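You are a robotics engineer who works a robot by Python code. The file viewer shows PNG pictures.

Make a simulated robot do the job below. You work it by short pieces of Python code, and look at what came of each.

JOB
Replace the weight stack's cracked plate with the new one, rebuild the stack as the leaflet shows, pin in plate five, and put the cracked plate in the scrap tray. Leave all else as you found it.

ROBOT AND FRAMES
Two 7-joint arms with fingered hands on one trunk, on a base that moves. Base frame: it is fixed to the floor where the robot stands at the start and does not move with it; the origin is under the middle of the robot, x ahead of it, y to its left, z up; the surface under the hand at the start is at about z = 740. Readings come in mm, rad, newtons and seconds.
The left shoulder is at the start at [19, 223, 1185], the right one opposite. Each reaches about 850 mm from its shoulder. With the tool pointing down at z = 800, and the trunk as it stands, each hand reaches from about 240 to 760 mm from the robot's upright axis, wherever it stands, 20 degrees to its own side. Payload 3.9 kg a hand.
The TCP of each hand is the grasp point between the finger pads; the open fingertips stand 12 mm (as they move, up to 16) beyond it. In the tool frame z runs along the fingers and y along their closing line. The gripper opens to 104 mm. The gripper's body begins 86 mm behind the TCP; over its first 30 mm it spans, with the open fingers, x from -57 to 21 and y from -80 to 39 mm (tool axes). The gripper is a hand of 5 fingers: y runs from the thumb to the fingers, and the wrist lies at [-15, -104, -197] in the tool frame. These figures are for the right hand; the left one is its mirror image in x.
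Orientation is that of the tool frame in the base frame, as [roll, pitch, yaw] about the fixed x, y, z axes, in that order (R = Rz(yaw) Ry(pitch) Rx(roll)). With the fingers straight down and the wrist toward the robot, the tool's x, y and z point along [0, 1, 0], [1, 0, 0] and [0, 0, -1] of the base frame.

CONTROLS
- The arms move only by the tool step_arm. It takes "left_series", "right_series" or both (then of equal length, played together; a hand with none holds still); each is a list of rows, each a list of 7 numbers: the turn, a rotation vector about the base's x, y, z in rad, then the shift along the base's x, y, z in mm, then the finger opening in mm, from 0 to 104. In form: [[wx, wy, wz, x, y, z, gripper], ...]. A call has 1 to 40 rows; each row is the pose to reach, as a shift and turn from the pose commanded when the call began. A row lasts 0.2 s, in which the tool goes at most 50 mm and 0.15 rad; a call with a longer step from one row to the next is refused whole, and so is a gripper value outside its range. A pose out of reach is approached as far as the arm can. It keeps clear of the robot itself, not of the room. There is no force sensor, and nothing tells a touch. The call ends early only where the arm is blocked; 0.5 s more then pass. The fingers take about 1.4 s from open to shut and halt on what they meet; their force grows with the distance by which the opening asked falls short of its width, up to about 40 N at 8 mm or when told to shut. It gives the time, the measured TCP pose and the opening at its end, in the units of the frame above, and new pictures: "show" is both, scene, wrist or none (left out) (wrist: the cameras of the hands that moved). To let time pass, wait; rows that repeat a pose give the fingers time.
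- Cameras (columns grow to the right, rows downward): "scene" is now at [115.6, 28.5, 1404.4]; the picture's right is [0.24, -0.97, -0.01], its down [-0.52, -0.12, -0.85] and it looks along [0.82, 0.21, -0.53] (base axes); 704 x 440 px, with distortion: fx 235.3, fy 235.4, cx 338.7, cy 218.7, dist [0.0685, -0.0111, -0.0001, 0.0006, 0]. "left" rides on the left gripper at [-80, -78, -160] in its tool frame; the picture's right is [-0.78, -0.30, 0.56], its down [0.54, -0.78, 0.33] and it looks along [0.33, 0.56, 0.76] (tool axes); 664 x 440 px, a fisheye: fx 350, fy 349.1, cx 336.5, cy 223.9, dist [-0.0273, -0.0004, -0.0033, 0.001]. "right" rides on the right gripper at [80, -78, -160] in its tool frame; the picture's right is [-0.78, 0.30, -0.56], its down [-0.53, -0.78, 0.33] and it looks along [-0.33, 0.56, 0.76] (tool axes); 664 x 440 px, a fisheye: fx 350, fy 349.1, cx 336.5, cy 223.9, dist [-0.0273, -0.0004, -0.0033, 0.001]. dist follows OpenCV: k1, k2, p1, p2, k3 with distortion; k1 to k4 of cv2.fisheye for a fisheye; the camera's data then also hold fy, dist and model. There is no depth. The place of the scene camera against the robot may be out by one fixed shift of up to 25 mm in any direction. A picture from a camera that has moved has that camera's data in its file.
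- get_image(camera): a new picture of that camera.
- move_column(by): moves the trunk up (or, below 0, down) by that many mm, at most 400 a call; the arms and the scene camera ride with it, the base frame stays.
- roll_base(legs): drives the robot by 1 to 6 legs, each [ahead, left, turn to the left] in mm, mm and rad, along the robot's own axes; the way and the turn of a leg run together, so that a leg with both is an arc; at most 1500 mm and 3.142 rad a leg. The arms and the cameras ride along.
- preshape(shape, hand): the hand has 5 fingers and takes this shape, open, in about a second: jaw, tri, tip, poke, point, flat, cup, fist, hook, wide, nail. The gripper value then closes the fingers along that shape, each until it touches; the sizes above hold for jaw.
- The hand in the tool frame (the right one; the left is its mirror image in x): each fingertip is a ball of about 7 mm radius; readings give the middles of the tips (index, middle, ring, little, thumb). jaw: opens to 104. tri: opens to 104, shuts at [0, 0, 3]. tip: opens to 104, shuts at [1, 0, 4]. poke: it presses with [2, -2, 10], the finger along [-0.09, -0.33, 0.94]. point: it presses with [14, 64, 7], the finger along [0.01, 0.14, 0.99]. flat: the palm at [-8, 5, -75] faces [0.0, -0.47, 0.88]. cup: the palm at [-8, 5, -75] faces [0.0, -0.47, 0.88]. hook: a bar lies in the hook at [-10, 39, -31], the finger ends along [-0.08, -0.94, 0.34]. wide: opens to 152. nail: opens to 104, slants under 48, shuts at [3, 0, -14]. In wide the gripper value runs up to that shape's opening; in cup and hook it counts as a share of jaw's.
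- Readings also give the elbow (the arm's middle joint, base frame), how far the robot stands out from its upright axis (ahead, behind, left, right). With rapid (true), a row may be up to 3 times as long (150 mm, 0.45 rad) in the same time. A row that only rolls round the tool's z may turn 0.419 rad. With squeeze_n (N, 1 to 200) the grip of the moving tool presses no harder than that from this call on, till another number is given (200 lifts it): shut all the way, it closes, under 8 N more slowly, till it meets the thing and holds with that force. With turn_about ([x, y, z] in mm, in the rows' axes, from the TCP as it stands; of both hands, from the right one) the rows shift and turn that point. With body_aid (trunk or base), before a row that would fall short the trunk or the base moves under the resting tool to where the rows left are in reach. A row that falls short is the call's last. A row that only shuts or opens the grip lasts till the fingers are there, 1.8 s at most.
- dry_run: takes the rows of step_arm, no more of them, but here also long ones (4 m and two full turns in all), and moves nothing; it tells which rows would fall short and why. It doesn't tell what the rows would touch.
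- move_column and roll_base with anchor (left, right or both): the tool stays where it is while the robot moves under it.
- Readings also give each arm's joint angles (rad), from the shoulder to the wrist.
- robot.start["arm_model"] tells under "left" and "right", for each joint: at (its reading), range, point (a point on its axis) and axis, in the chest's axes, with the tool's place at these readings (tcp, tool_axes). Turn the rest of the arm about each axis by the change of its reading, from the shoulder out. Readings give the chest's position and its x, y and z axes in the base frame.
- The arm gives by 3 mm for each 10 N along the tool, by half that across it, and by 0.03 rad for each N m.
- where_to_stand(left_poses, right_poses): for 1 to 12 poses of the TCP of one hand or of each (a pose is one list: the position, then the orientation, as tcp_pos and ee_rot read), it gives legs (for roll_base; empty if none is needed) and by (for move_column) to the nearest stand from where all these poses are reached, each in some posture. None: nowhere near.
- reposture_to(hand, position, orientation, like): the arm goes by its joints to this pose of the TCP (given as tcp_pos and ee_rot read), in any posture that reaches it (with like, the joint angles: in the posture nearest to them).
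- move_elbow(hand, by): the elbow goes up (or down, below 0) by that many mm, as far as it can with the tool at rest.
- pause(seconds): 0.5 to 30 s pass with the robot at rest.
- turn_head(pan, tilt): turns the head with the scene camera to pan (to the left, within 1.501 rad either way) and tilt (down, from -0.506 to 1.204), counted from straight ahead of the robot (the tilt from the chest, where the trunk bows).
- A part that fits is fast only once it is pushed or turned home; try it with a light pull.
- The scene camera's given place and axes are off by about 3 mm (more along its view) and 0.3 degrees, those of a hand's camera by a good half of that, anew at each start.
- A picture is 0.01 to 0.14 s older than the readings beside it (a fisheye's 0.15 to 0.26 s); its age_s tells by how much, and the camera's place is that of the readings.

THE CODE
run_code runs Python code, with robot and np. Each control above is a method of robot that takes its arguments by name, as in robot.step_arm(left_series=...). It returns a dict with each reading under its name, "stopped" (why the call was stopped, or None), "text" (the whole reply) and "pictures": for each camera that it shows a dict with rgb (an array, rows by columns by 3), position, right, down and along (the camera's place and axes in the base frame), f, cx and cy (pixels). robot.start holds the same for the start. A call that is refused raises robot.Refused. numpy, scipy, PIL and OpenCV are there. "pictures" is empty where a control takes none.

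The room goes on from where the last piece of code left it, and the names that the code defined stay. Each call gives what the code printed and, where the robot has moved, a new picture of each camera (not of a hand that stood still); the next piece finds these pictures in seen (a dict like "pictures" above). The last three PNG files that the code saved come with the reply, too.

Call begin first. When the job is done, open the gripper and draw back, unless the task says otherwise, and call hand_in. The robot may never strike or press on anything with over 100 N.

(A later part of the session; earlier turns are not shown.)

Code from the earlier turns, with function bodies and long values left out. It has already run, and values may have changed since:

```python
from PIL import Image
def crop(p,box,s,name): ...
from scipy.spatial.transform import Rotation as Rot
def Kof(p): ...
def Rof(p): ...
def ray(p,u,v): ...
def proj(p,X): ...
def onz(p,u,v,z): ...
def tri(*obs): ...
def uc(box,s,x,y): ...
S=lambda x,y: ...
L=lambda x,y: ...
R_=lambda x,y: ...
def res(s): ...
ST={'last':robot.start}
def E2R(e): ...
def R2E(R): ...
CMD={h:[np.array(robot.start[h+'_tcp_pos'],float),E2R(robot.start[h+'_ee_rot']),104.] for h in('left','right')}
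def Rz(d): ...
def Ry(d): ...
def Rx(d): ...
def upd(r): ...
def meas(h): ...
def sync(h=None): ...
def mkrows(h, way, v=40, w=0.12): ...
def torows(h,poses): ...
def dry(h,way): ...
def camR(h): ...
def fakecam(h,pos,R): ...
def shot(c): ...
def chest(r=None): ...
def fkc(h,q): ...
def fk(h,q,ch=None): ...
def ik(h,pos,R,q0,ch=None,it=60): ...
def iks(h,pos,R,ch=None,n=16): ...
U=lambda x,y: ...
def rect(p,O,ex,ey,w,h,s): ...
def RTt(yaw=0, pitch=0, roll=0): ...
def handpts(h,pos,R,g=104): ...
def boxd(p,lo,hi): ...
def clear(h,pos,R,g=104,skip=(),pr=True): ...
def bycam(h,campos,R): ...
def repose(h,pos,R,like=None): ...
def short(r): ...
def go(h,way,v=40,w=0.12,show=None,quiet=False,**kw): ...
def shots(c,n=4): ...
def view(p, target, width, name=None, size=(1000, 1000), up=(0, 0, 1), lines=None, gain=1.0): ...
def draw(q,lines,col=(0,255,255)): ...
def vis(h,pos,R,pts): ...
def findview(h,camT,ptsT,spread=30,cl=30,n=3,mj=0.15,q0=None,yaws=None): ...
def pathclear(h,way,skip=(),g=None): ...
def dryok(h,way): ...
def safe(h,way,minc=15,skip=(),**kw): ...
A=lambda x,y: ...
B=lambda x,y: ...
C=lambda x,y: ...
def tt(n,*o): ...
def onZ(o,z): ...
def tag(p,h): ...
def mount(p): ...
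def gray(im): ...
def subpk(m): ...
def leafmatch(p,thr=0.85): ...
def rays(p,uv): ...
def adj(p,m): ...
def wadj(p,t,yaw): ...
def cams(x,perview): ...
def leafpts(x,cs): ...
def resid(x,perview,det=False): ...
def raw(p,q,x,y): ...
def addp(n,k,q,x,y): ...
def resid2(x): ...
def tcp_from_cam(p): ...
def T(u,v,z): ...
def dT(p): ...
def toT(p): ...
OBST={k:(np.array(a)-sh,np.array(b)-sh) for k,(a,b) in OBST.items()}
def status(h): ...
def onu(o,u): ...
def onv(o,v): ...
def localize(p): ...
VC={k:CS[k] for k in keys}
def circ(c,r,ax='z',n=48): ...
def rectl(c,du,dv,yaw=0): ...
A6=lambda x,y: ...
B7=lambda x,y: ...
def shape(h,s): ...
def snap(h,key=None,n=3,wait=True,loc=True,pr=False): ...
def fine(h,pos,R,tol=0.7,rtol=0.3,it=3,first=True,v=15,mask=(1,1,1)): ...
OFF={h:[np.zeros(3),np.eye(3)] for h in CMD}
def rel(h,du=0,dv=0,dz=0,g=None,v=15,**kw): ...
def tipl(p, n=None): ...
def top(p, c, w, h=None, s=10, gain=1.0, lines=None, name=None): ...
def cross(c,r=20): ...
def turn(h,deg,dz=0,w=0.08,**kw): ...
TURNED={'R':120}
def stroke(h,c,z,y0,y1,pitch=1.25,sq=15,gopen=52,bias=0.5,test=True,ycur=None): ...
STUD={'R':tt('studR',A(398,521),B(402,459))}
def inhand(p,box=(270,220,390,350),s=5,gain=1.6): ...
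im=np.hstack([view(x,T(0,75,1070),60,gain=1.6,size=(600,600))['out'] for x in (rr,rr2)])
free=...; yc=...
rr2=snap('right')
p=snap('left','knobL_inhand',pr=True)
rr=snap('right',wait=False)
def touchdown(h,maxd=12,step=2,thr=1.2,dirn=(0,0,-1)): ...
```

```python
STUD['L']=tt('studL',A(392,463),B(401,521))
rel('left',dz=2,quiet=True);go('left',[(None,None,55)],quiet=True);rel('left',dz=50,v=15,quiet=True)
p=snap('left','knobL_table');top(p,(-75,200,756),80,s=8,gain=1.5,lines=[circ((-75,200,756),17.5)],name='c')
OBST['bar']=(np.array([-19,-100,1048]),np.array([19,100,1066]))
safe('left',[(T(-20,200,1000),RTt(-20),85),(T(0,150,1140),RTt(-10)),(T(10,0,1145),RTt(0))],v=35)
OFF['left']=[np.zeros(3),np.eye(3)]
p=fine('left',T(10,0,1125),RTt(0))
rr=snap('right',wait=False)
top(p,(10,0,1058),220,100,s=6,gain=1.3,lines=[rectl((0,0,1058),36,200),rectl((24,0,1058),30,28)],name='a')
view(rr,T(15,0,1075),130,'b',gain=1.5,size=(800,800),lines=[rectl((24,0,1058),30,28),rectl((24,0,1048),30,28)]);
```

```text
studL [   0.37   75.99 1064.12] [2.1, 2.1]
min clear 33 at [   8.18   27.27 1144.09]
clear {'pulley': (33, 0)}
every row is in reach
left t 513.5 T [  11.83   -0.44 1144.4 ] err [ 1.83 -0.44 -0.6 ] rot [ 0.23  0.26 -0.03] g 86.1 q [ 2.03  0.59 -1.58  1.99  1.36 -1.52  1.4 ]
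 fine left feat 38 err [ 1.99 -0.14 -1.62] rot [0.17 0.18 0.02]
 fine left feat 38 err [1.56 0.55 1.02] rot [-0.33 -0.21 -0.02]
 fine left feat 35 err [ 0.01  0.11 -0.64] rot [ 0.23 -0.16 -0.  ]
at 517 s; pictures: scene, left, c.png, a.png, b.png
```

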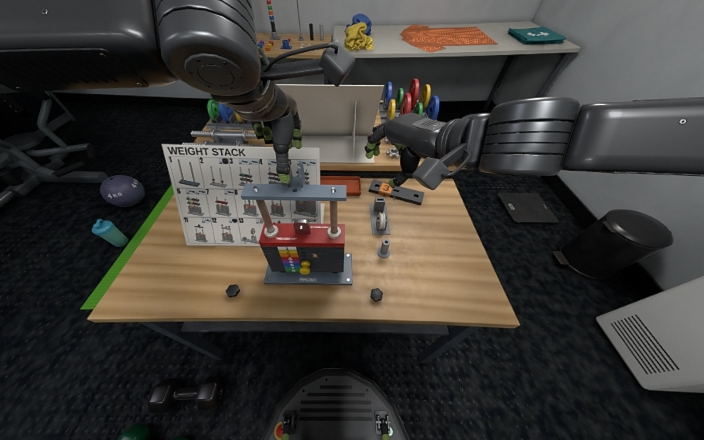

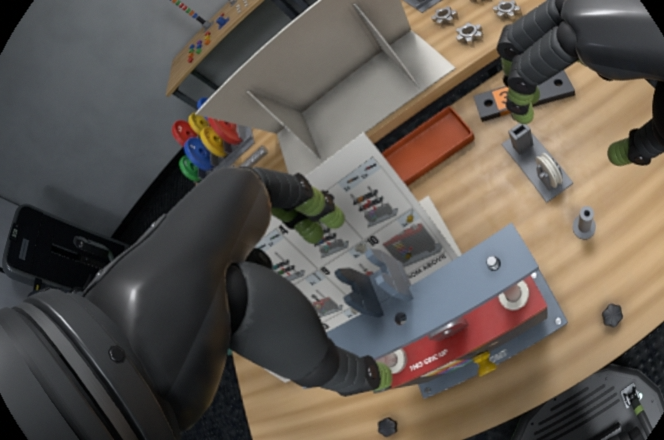

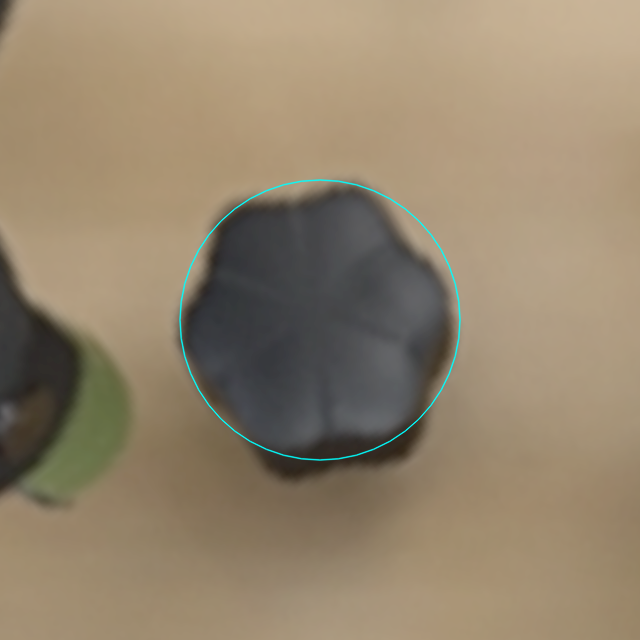

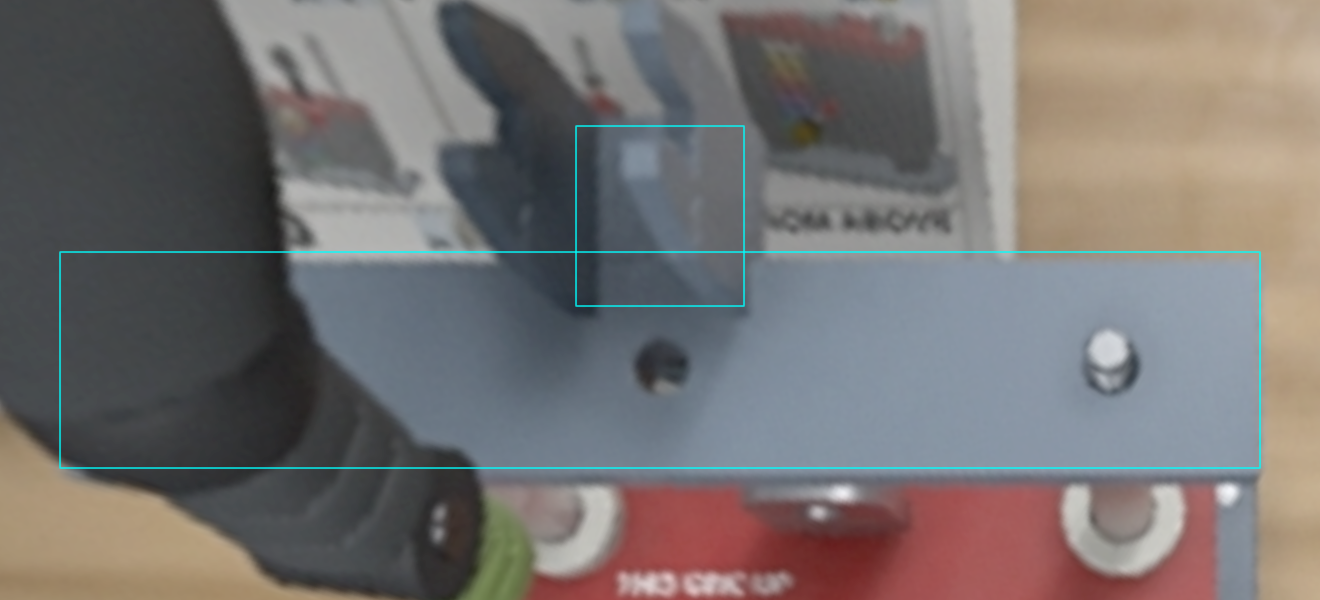

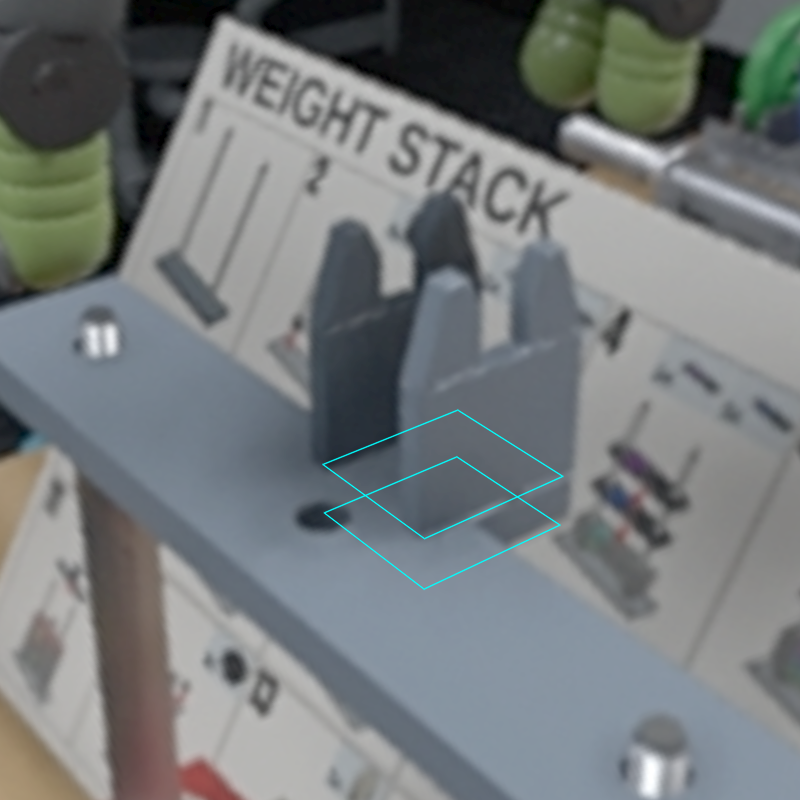

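```python
fine('left',T(11.3,0,1061.5),RTt(0),it=2)
go('left',[(None,None,0)],squeeze_n=25);print(ST['last']['left_fingertips'])
p=snap('left','bar_grip0',pr=True);rr=snap('right',wait=False);view(rr,T(10,0,1065),150,'a',gain=1.5,size=(900,700))
rel('left',dz=6,v=2)
p=snap('left',pr=True);rr=snap('right',wait=False);view(rr,T(10,0,1065),220,'b',gain=1.5,size=(1200,900));
```

```text
fine left feat 17 err [-0.82 -0.02  0.88] rot [ 0.24 -0.13  0.01]
 fine left feat 15 err [-1.17  0.05 -0.32] rot [ 0.08  0.09 -0.04]
 fine left feat 15 err [ 1.14  0.65 -0.55] rot [-0.01  0.14 -0.05]
left t 523.3 T [  11.8     0.98 1060.9 ] err [ 1.83  1.34 -0.63] rot [ 0.18  0.1  -0.13] g 54.9 q [ 1.9   0.6  -1.69  2.09  1.17 -1.44  1.52]
[[-9.1, 34.4, 4.3], [8.5, 35.2, 4.5], [24.8, -7.3, -58.4], [35.5, -7.7, -63.7], [0.0, -36.7, 3.1]]
 snap left feat 15 cam [  12.56    0.25 1061.01] read [  11.54    0.73 1060.9 ] cmd [   9.97   -0.36 1061.53]
left t 524.8 T [  11.82    0.88 1064.4 ] err [ 1.85  1.24 -3.13] rot [ 0.18  0.15 -0.13] g 49.0 q [ 1.91  0.6  -1.68  2.09  1.18 -1.45  1.52]
 snap left feat 15 cam [  11.8     0.57 1064.73] read [  11.82    0.88 1064.4 ] cmd [   9.97   -0.36 1067.53]
at 525 s; pictures: scene, left, a.png, b.png
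```

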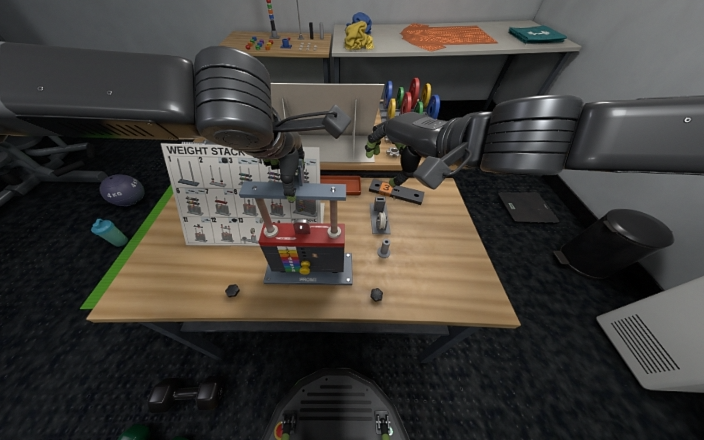

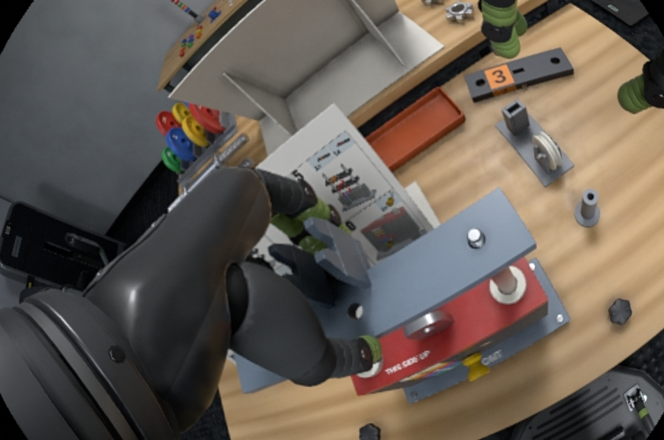

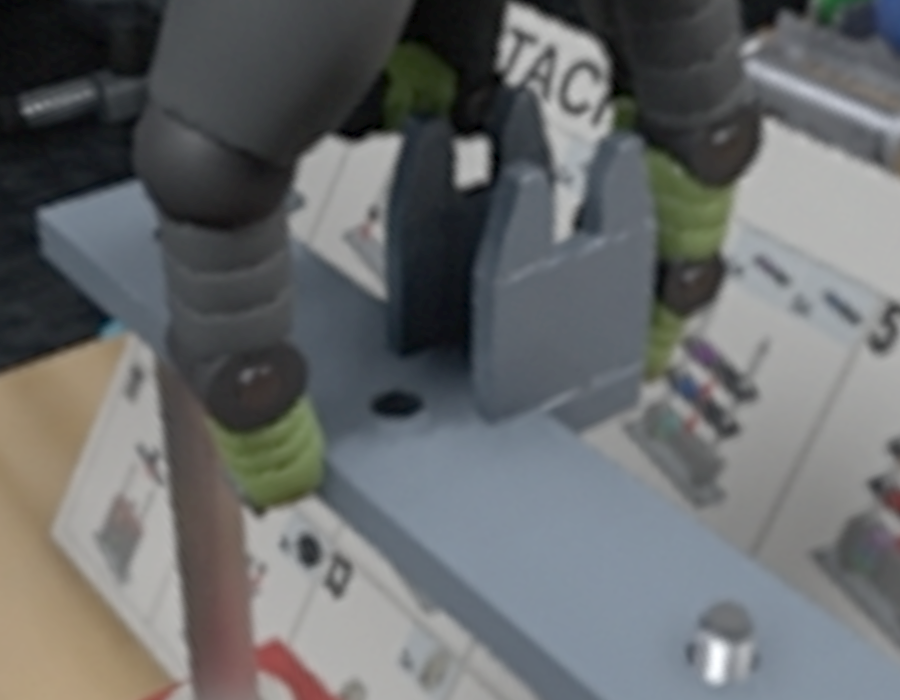

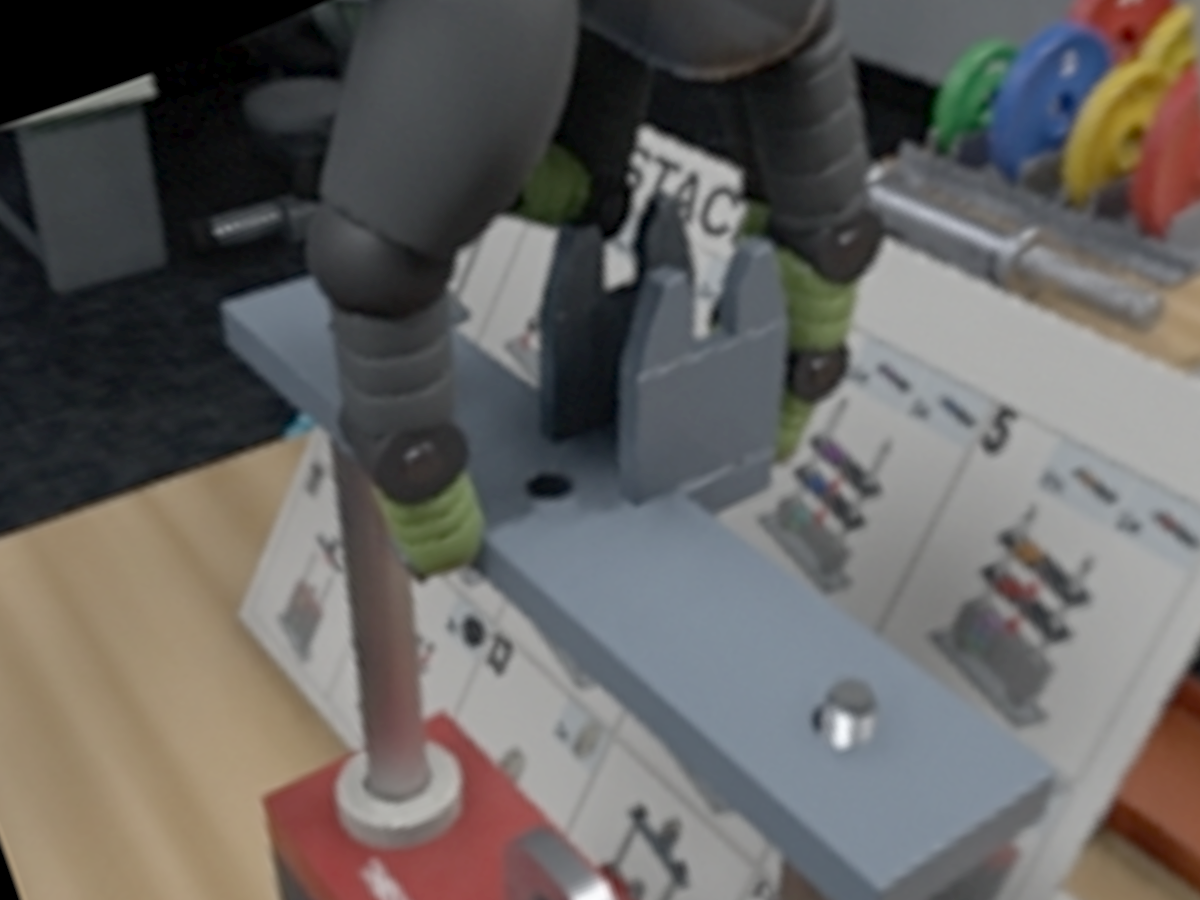

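```python
print(ST['last']['left_fingertips'])
c=toT(p['ep'])
ls=[rectl((0,0,1058),36,200),rectl((0,0,1048),36,200),rectl((25,0,1058),31,28),rectl((25,0,1048),31,28)]+tipl(p)
view(rr,T(10,0,1065),130,'a',gain=1.5,size=(1200,900),lines=ls)
rel('left',dz=-6,v=2)
go('left',[(None,None,80)])
p=snap('left',pr=True);rr=snap('right',wait=False)
ls=ls[:4]+tipl(p)
view(rr,T(10,0,1065),200,'b',gain=1.5,size=(1200,900),lines=ls);
```

```text
[[-7.4, 34.3, 3.2], [8.5, 35.2, 4.5], [25.7, -5.3, -66.4], [37.0, -6.2, -71.8], [-0.3, -35.4, 3.2]]
left t 526.2 T [  11.18    0.47 1061.6 ] err [1.21 0.83 0.07] rot [ 0.07 -0.02 -0.13] g 49.0 q [ 1.9   0.6  -1.69  2.09  1.17 -1.44  1.52]
left t 527.8 T [  10.24    0.62 1061.6 ] err [0.27 0.98 0.07] rot [ 0.18  0.1  -0.13] g 82.3 q [ 1.9   0.6  -1.69  2.09  1.17 -1.44  1.52]
 snap left feat 16 cam [  11.82    1.12 1061.2 ] read [  10.24    0.62 1061.6 ] cmd [   9.97   -0.36 1061.53]
at 528 s; pictures: scene, left, a.png, b.png
```

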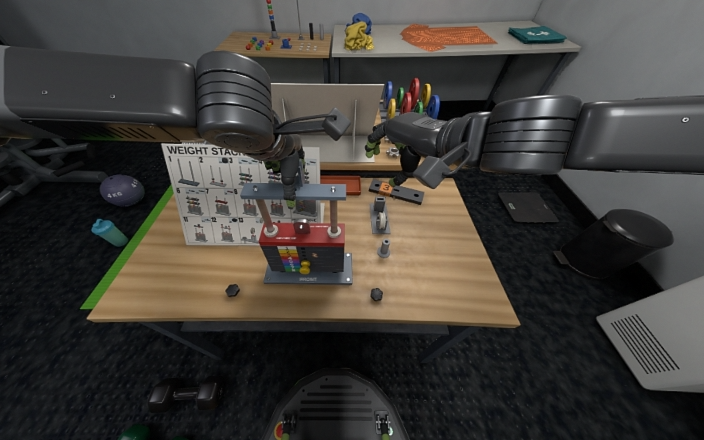

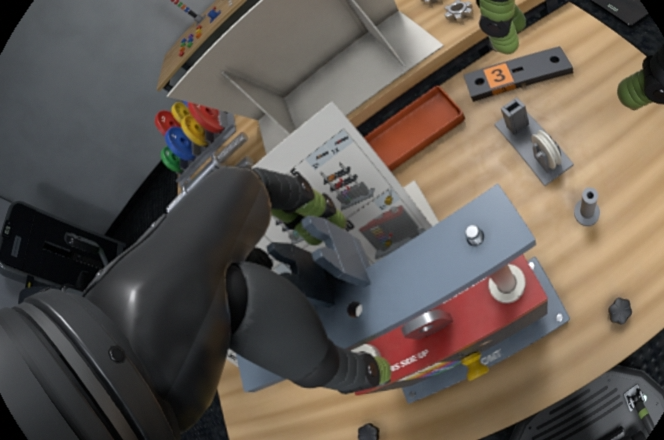

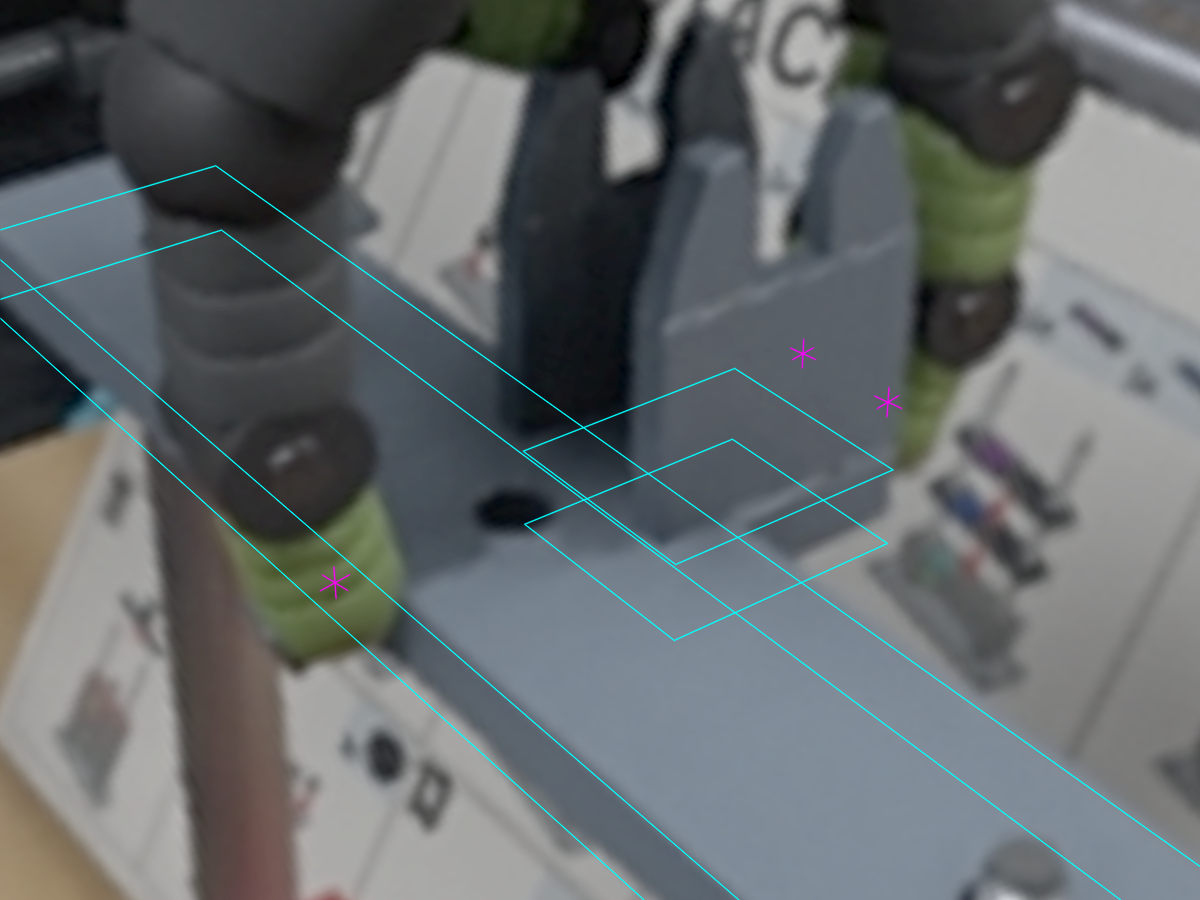

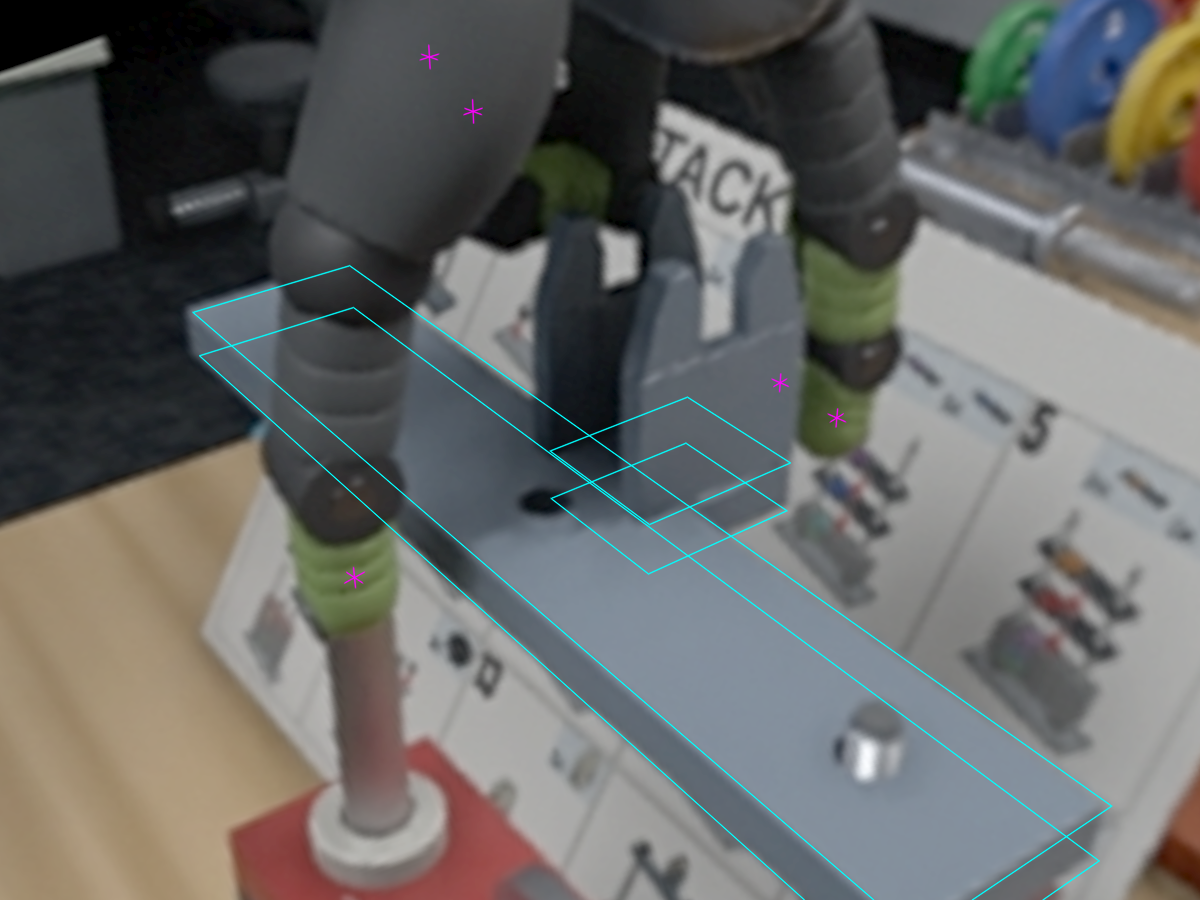

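```python
def err(h):
    p,R=meas(h);return dT(p-CMD[h][0]),dT(np.degrees(Rot.from_matrix(R@CMD[h][1].T).as_rotvec()))
def grip(h,sq,null=True,axes=(1,1,0),k=1.0):
    upd(robot.pause(seconds=0.5));e0,r0=err(h)
    go(h,[(None,None,0)],squeeze_n=sq,quiet=True);upd(robot.pause(seconds=0.5));e1,r1=err(h)
    print('grip',ST['last'][h+'_grip_width'],'defl',e1-e0,r1-r0,ST['last'][h+'_fingertips'])
    if null and np.abs((e1-e0)*axes).max()>0.4:
        d=(e1-e0)*axes*k;rel(h,*d,quiet=True);upd(robot.pause(seconds=0.5));e2,r2=err(h);print('  after null',e2-e0,r2-r0)
    ST['e0'+h]=(e0,r0)
rel('left',du=0.8,dz=-1.5,quiet=True)
grip('left',40)
ims=[]
for i in range(3):
    rel('left',dz=3,v=1.5,quiet=True);p=snap('left',n=1);rr=snap('right',wait=False,n=2)
    e,r_=err('left');z=p['ep'][2]-1060;print(toT(p['ep']),e-ST['e0left'][0],r_-ST['e0left'][1])
    ims.append(view(rr,T(5,0,1062),200,gain=1.5,size=(700,700),lines=[rectl((0,0,1058+z),36,200)])['out'])
Image.fromarray(np.hstack(ims)).save('a.png')
```

```text
grip 43.3 defl [ 0.   0.  -0.1] [-0.11  0.06  0.11] [[-9.4, 33.2, 3.8], [8.7, 33.7, 3.2], [25.4, -7.0, -62.0], [36.2, -7.2, -68.0], [-0.1, -34.0, 3.1]]
[  11.6     0.72 1060.69] [ 0.08  0.11 -2.  ] [ 0.06 -0.06  0.23]
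[  12.15   -0.15 1064.45] [ 0.49 -0.53 -1.7 ] [-0.06 -0.06  0.23]
[  11.78   -0.48 1066.95] [-0.1  -1.23 -1.7 ] [ 0.06 -0.06  0.23]
at 536 s; pictures: scene, left
```

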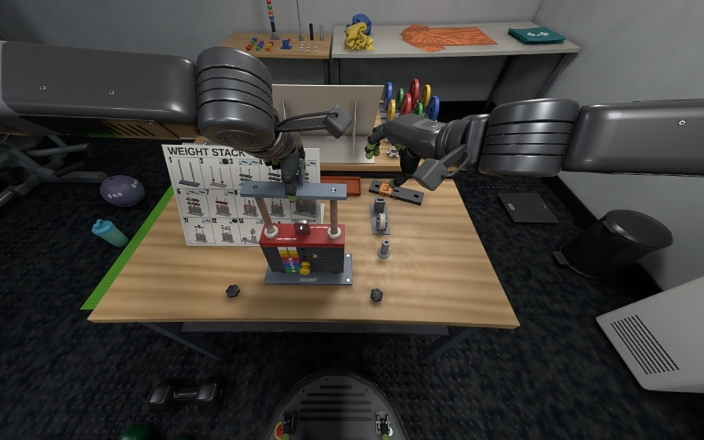

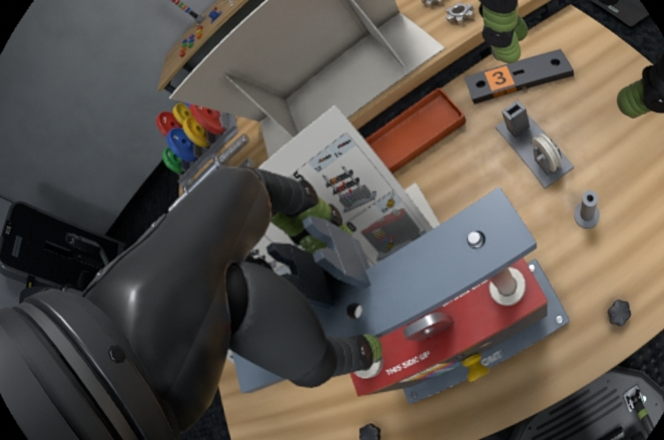

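View /workdir/runs/start0/a.png

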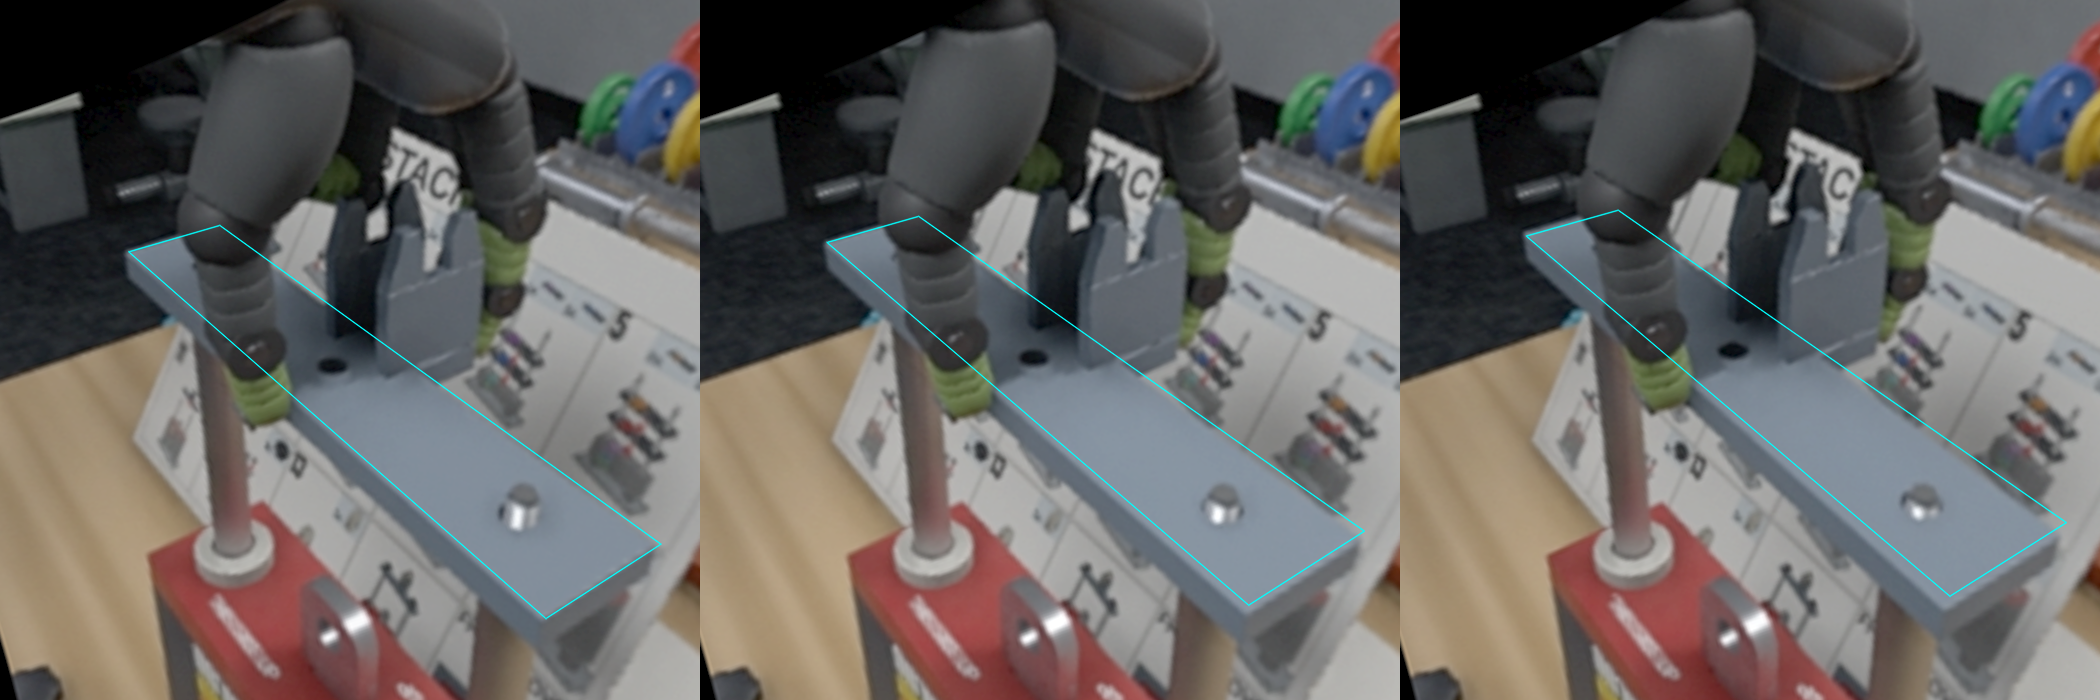

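```python
def lift(h,total,step=3,lim=5.0,v=None):
    done=0;log=[]
    while done<total-1e-6:
        s=min(step,total-done);rel(h,dz=s,v=v or max(1.5,step/3),quiet=True);done+=s
        e,r_=err(h);e=e-ST['e0'+h][0];log.append(np.round(e,1).tolist())
        if e[2]<-lim: print('JAM?',log);return False
    print(log);return True
if lift('left',18):
    lift('left',20,10)
p=snap('left','bar_inhand',pr=True);rr=snap('right',wait=False);z=p['ep'][2]-1060
view(rr,T(5,0,1085),220,'a',gain=1.5,size=(1100,900),lines=[rectl((0,0,1058+z),36,200)]);
```

```text
[[1.3, -0.7, -2.4], [-0.4, -0.3, -1.9], [0.8, 0.0, -1.6], [1.8, -2.3, -1.5], [-0.3, -0.5, 0.2], [0.0, -0.1, 0.1]]
[[0.1, -0.7, 0.0], [-1.3, -1.9, -0.2]]
 snap left feat 15 cam [  13.03   -0.07 1106.34] read [  10.06   -0.73 1106.8 ] cmd [  10.77   -0.36 1107.03]
at 542 s; pictures: scene, left, a.png
```

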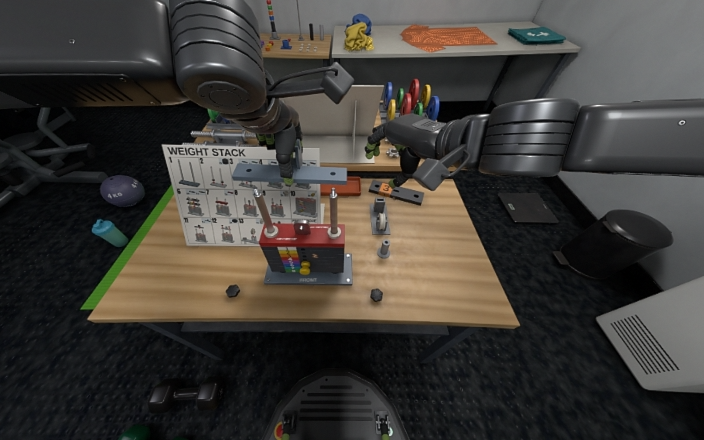

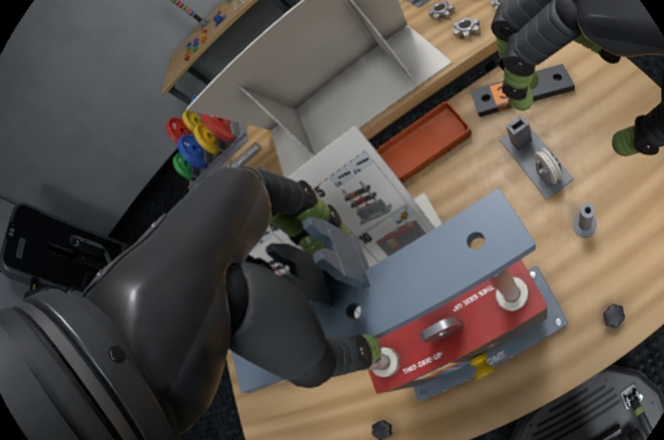

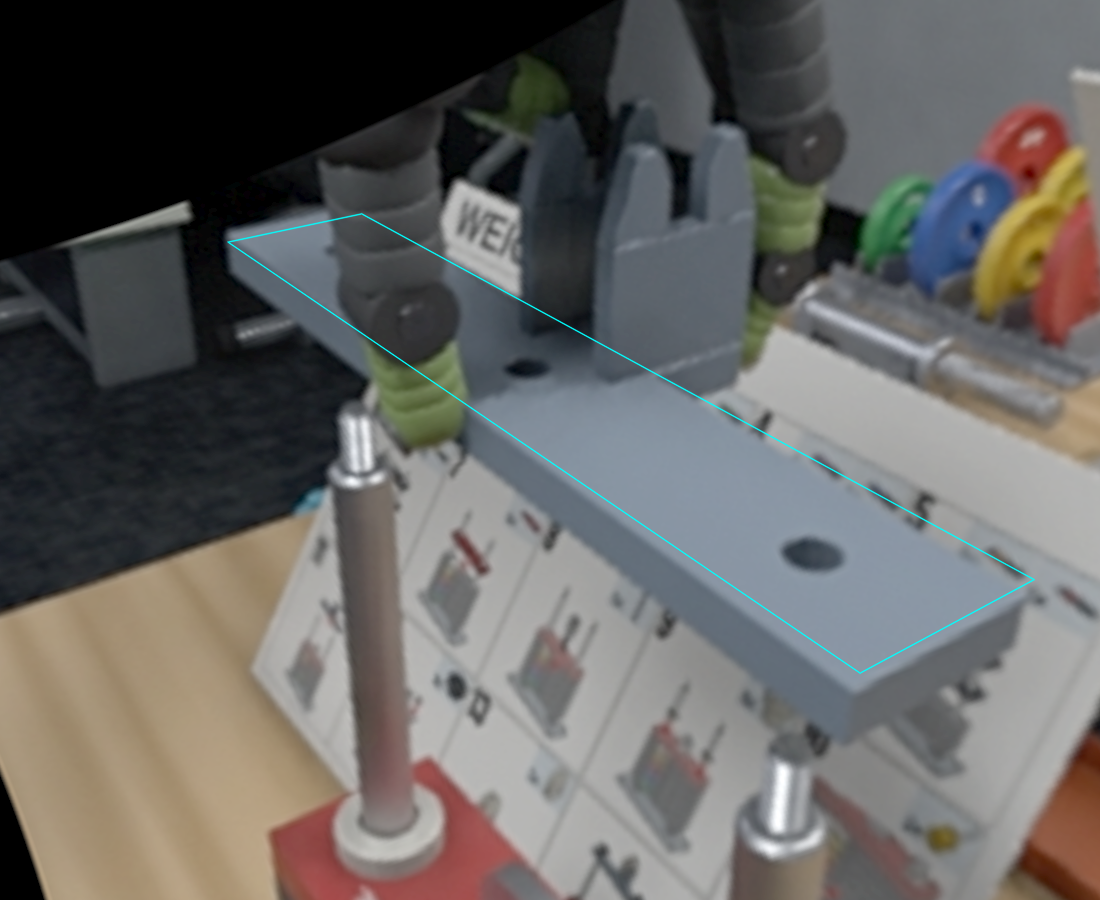

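```python
OBST.pop('bar');OBST.pop('pulley')
OBST['rodL']=(np.array([-8,67,750]),np.array([8,83,1065]));OBST['rodR']=(np.array([-8,-83,750]),np.array([8,-67,1065]))
safe('left',[(T(0,150,1115),RTt(0)),(T(-20,370,1100),RTt(0)),(T(-30,375,790),RTt(0))],v=25,minc=5)
OFF['left']=[np.zeros(3),np.eye(3)]
fine('left',T(-30,375,762),RTt(0),it=1,v=8)
touchdown('left',16)
p=snap('left',pr=True)
```

```text
min clear 32 at [   6.85   54.31 1109.93]
clear {'rodL': (32, 1)}
every row is in reach
left t 549.3 T [-30.6  374.85 788.1 ] err [-0.6  -0.15 -1.9 ] rot [-0.    0.03  0.02] g 41.9 q [ 1.32  1.42 -1.99  1.76  0.69 -0.38  0.97]
 fine left feat 21 err [ 0.24 -0.77 -2.06] rot [-0.13  0.09 -0.06]
 fine left feat 22 err [0.85 0.55 0.77] rot [-0.12  0.03 -0.12]
contact [np.float64(2.9), np.float64(0.9), np.float64(2.8), np.float64(2.0), np.float64(1.1), np.float64(1.9), np.float64(0.2), np.float64(0.1)] [-29.93 375.67 751.1 ]
 snap left feat 18 cam [-29.45 375.02 750.91] read [-29.93 375.67 751.1 ] cmd [-30.2  375.66 747.75]
at 558 s; pictures: scene, left
```

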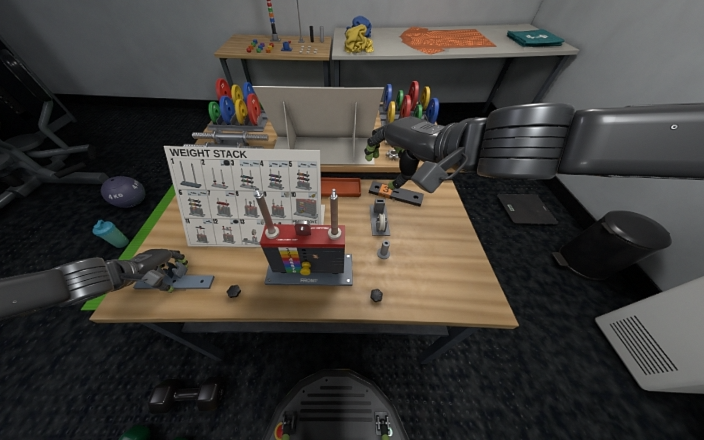

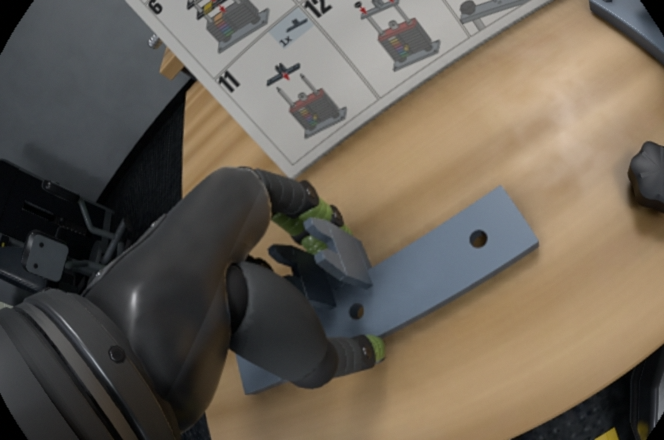

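```python
rel('left',dz=3.3,quiet=True);go('left',[(None,None,85)],quiet=True);rel('left',dz=70,v=15,quiet=True)
p=snap('left','bar_table');top(p,(-35,375,749),240,100,s=5,gain=1.2,lines=[rectl((-41.5,375,749),36,200)],name='c')
OBST['bar']=(np.array([-62,272,739]),np.array([-20,478,750]));OBST['fork']=(np.array([-35,360,739]),np.array([1,390,795]))
OBST['knobL']=(np.array([-93,182,739]),np.array([-57,218,758]));OBST['knobR']=(np.array([-99,-209,739]),np.array([-63,-173,758]))
ls=[circ((-55,0.5,828.5),11,'u'),circ((-48,0.5,828.5),11,'u'),circ((-33,0.5,828.5),11,'u'),circ((-29,0.5,828.5),11,'u'),circ((-41,0.5,828.5),6,'u')]
ims=[view(VC[k],T(-42,0,828),70,gain=1.3,size=(600,600),lines=l)['out'] for l in (None,ls) for k in ('l3','r3','l5')]
Image.fromarray(np.vstack([np.hstack(ims[:3]),np.hstack(ims[3:])])).save('a.png')
```

```text
at 562 s; pictures: scene, left, c.png, a.png
```

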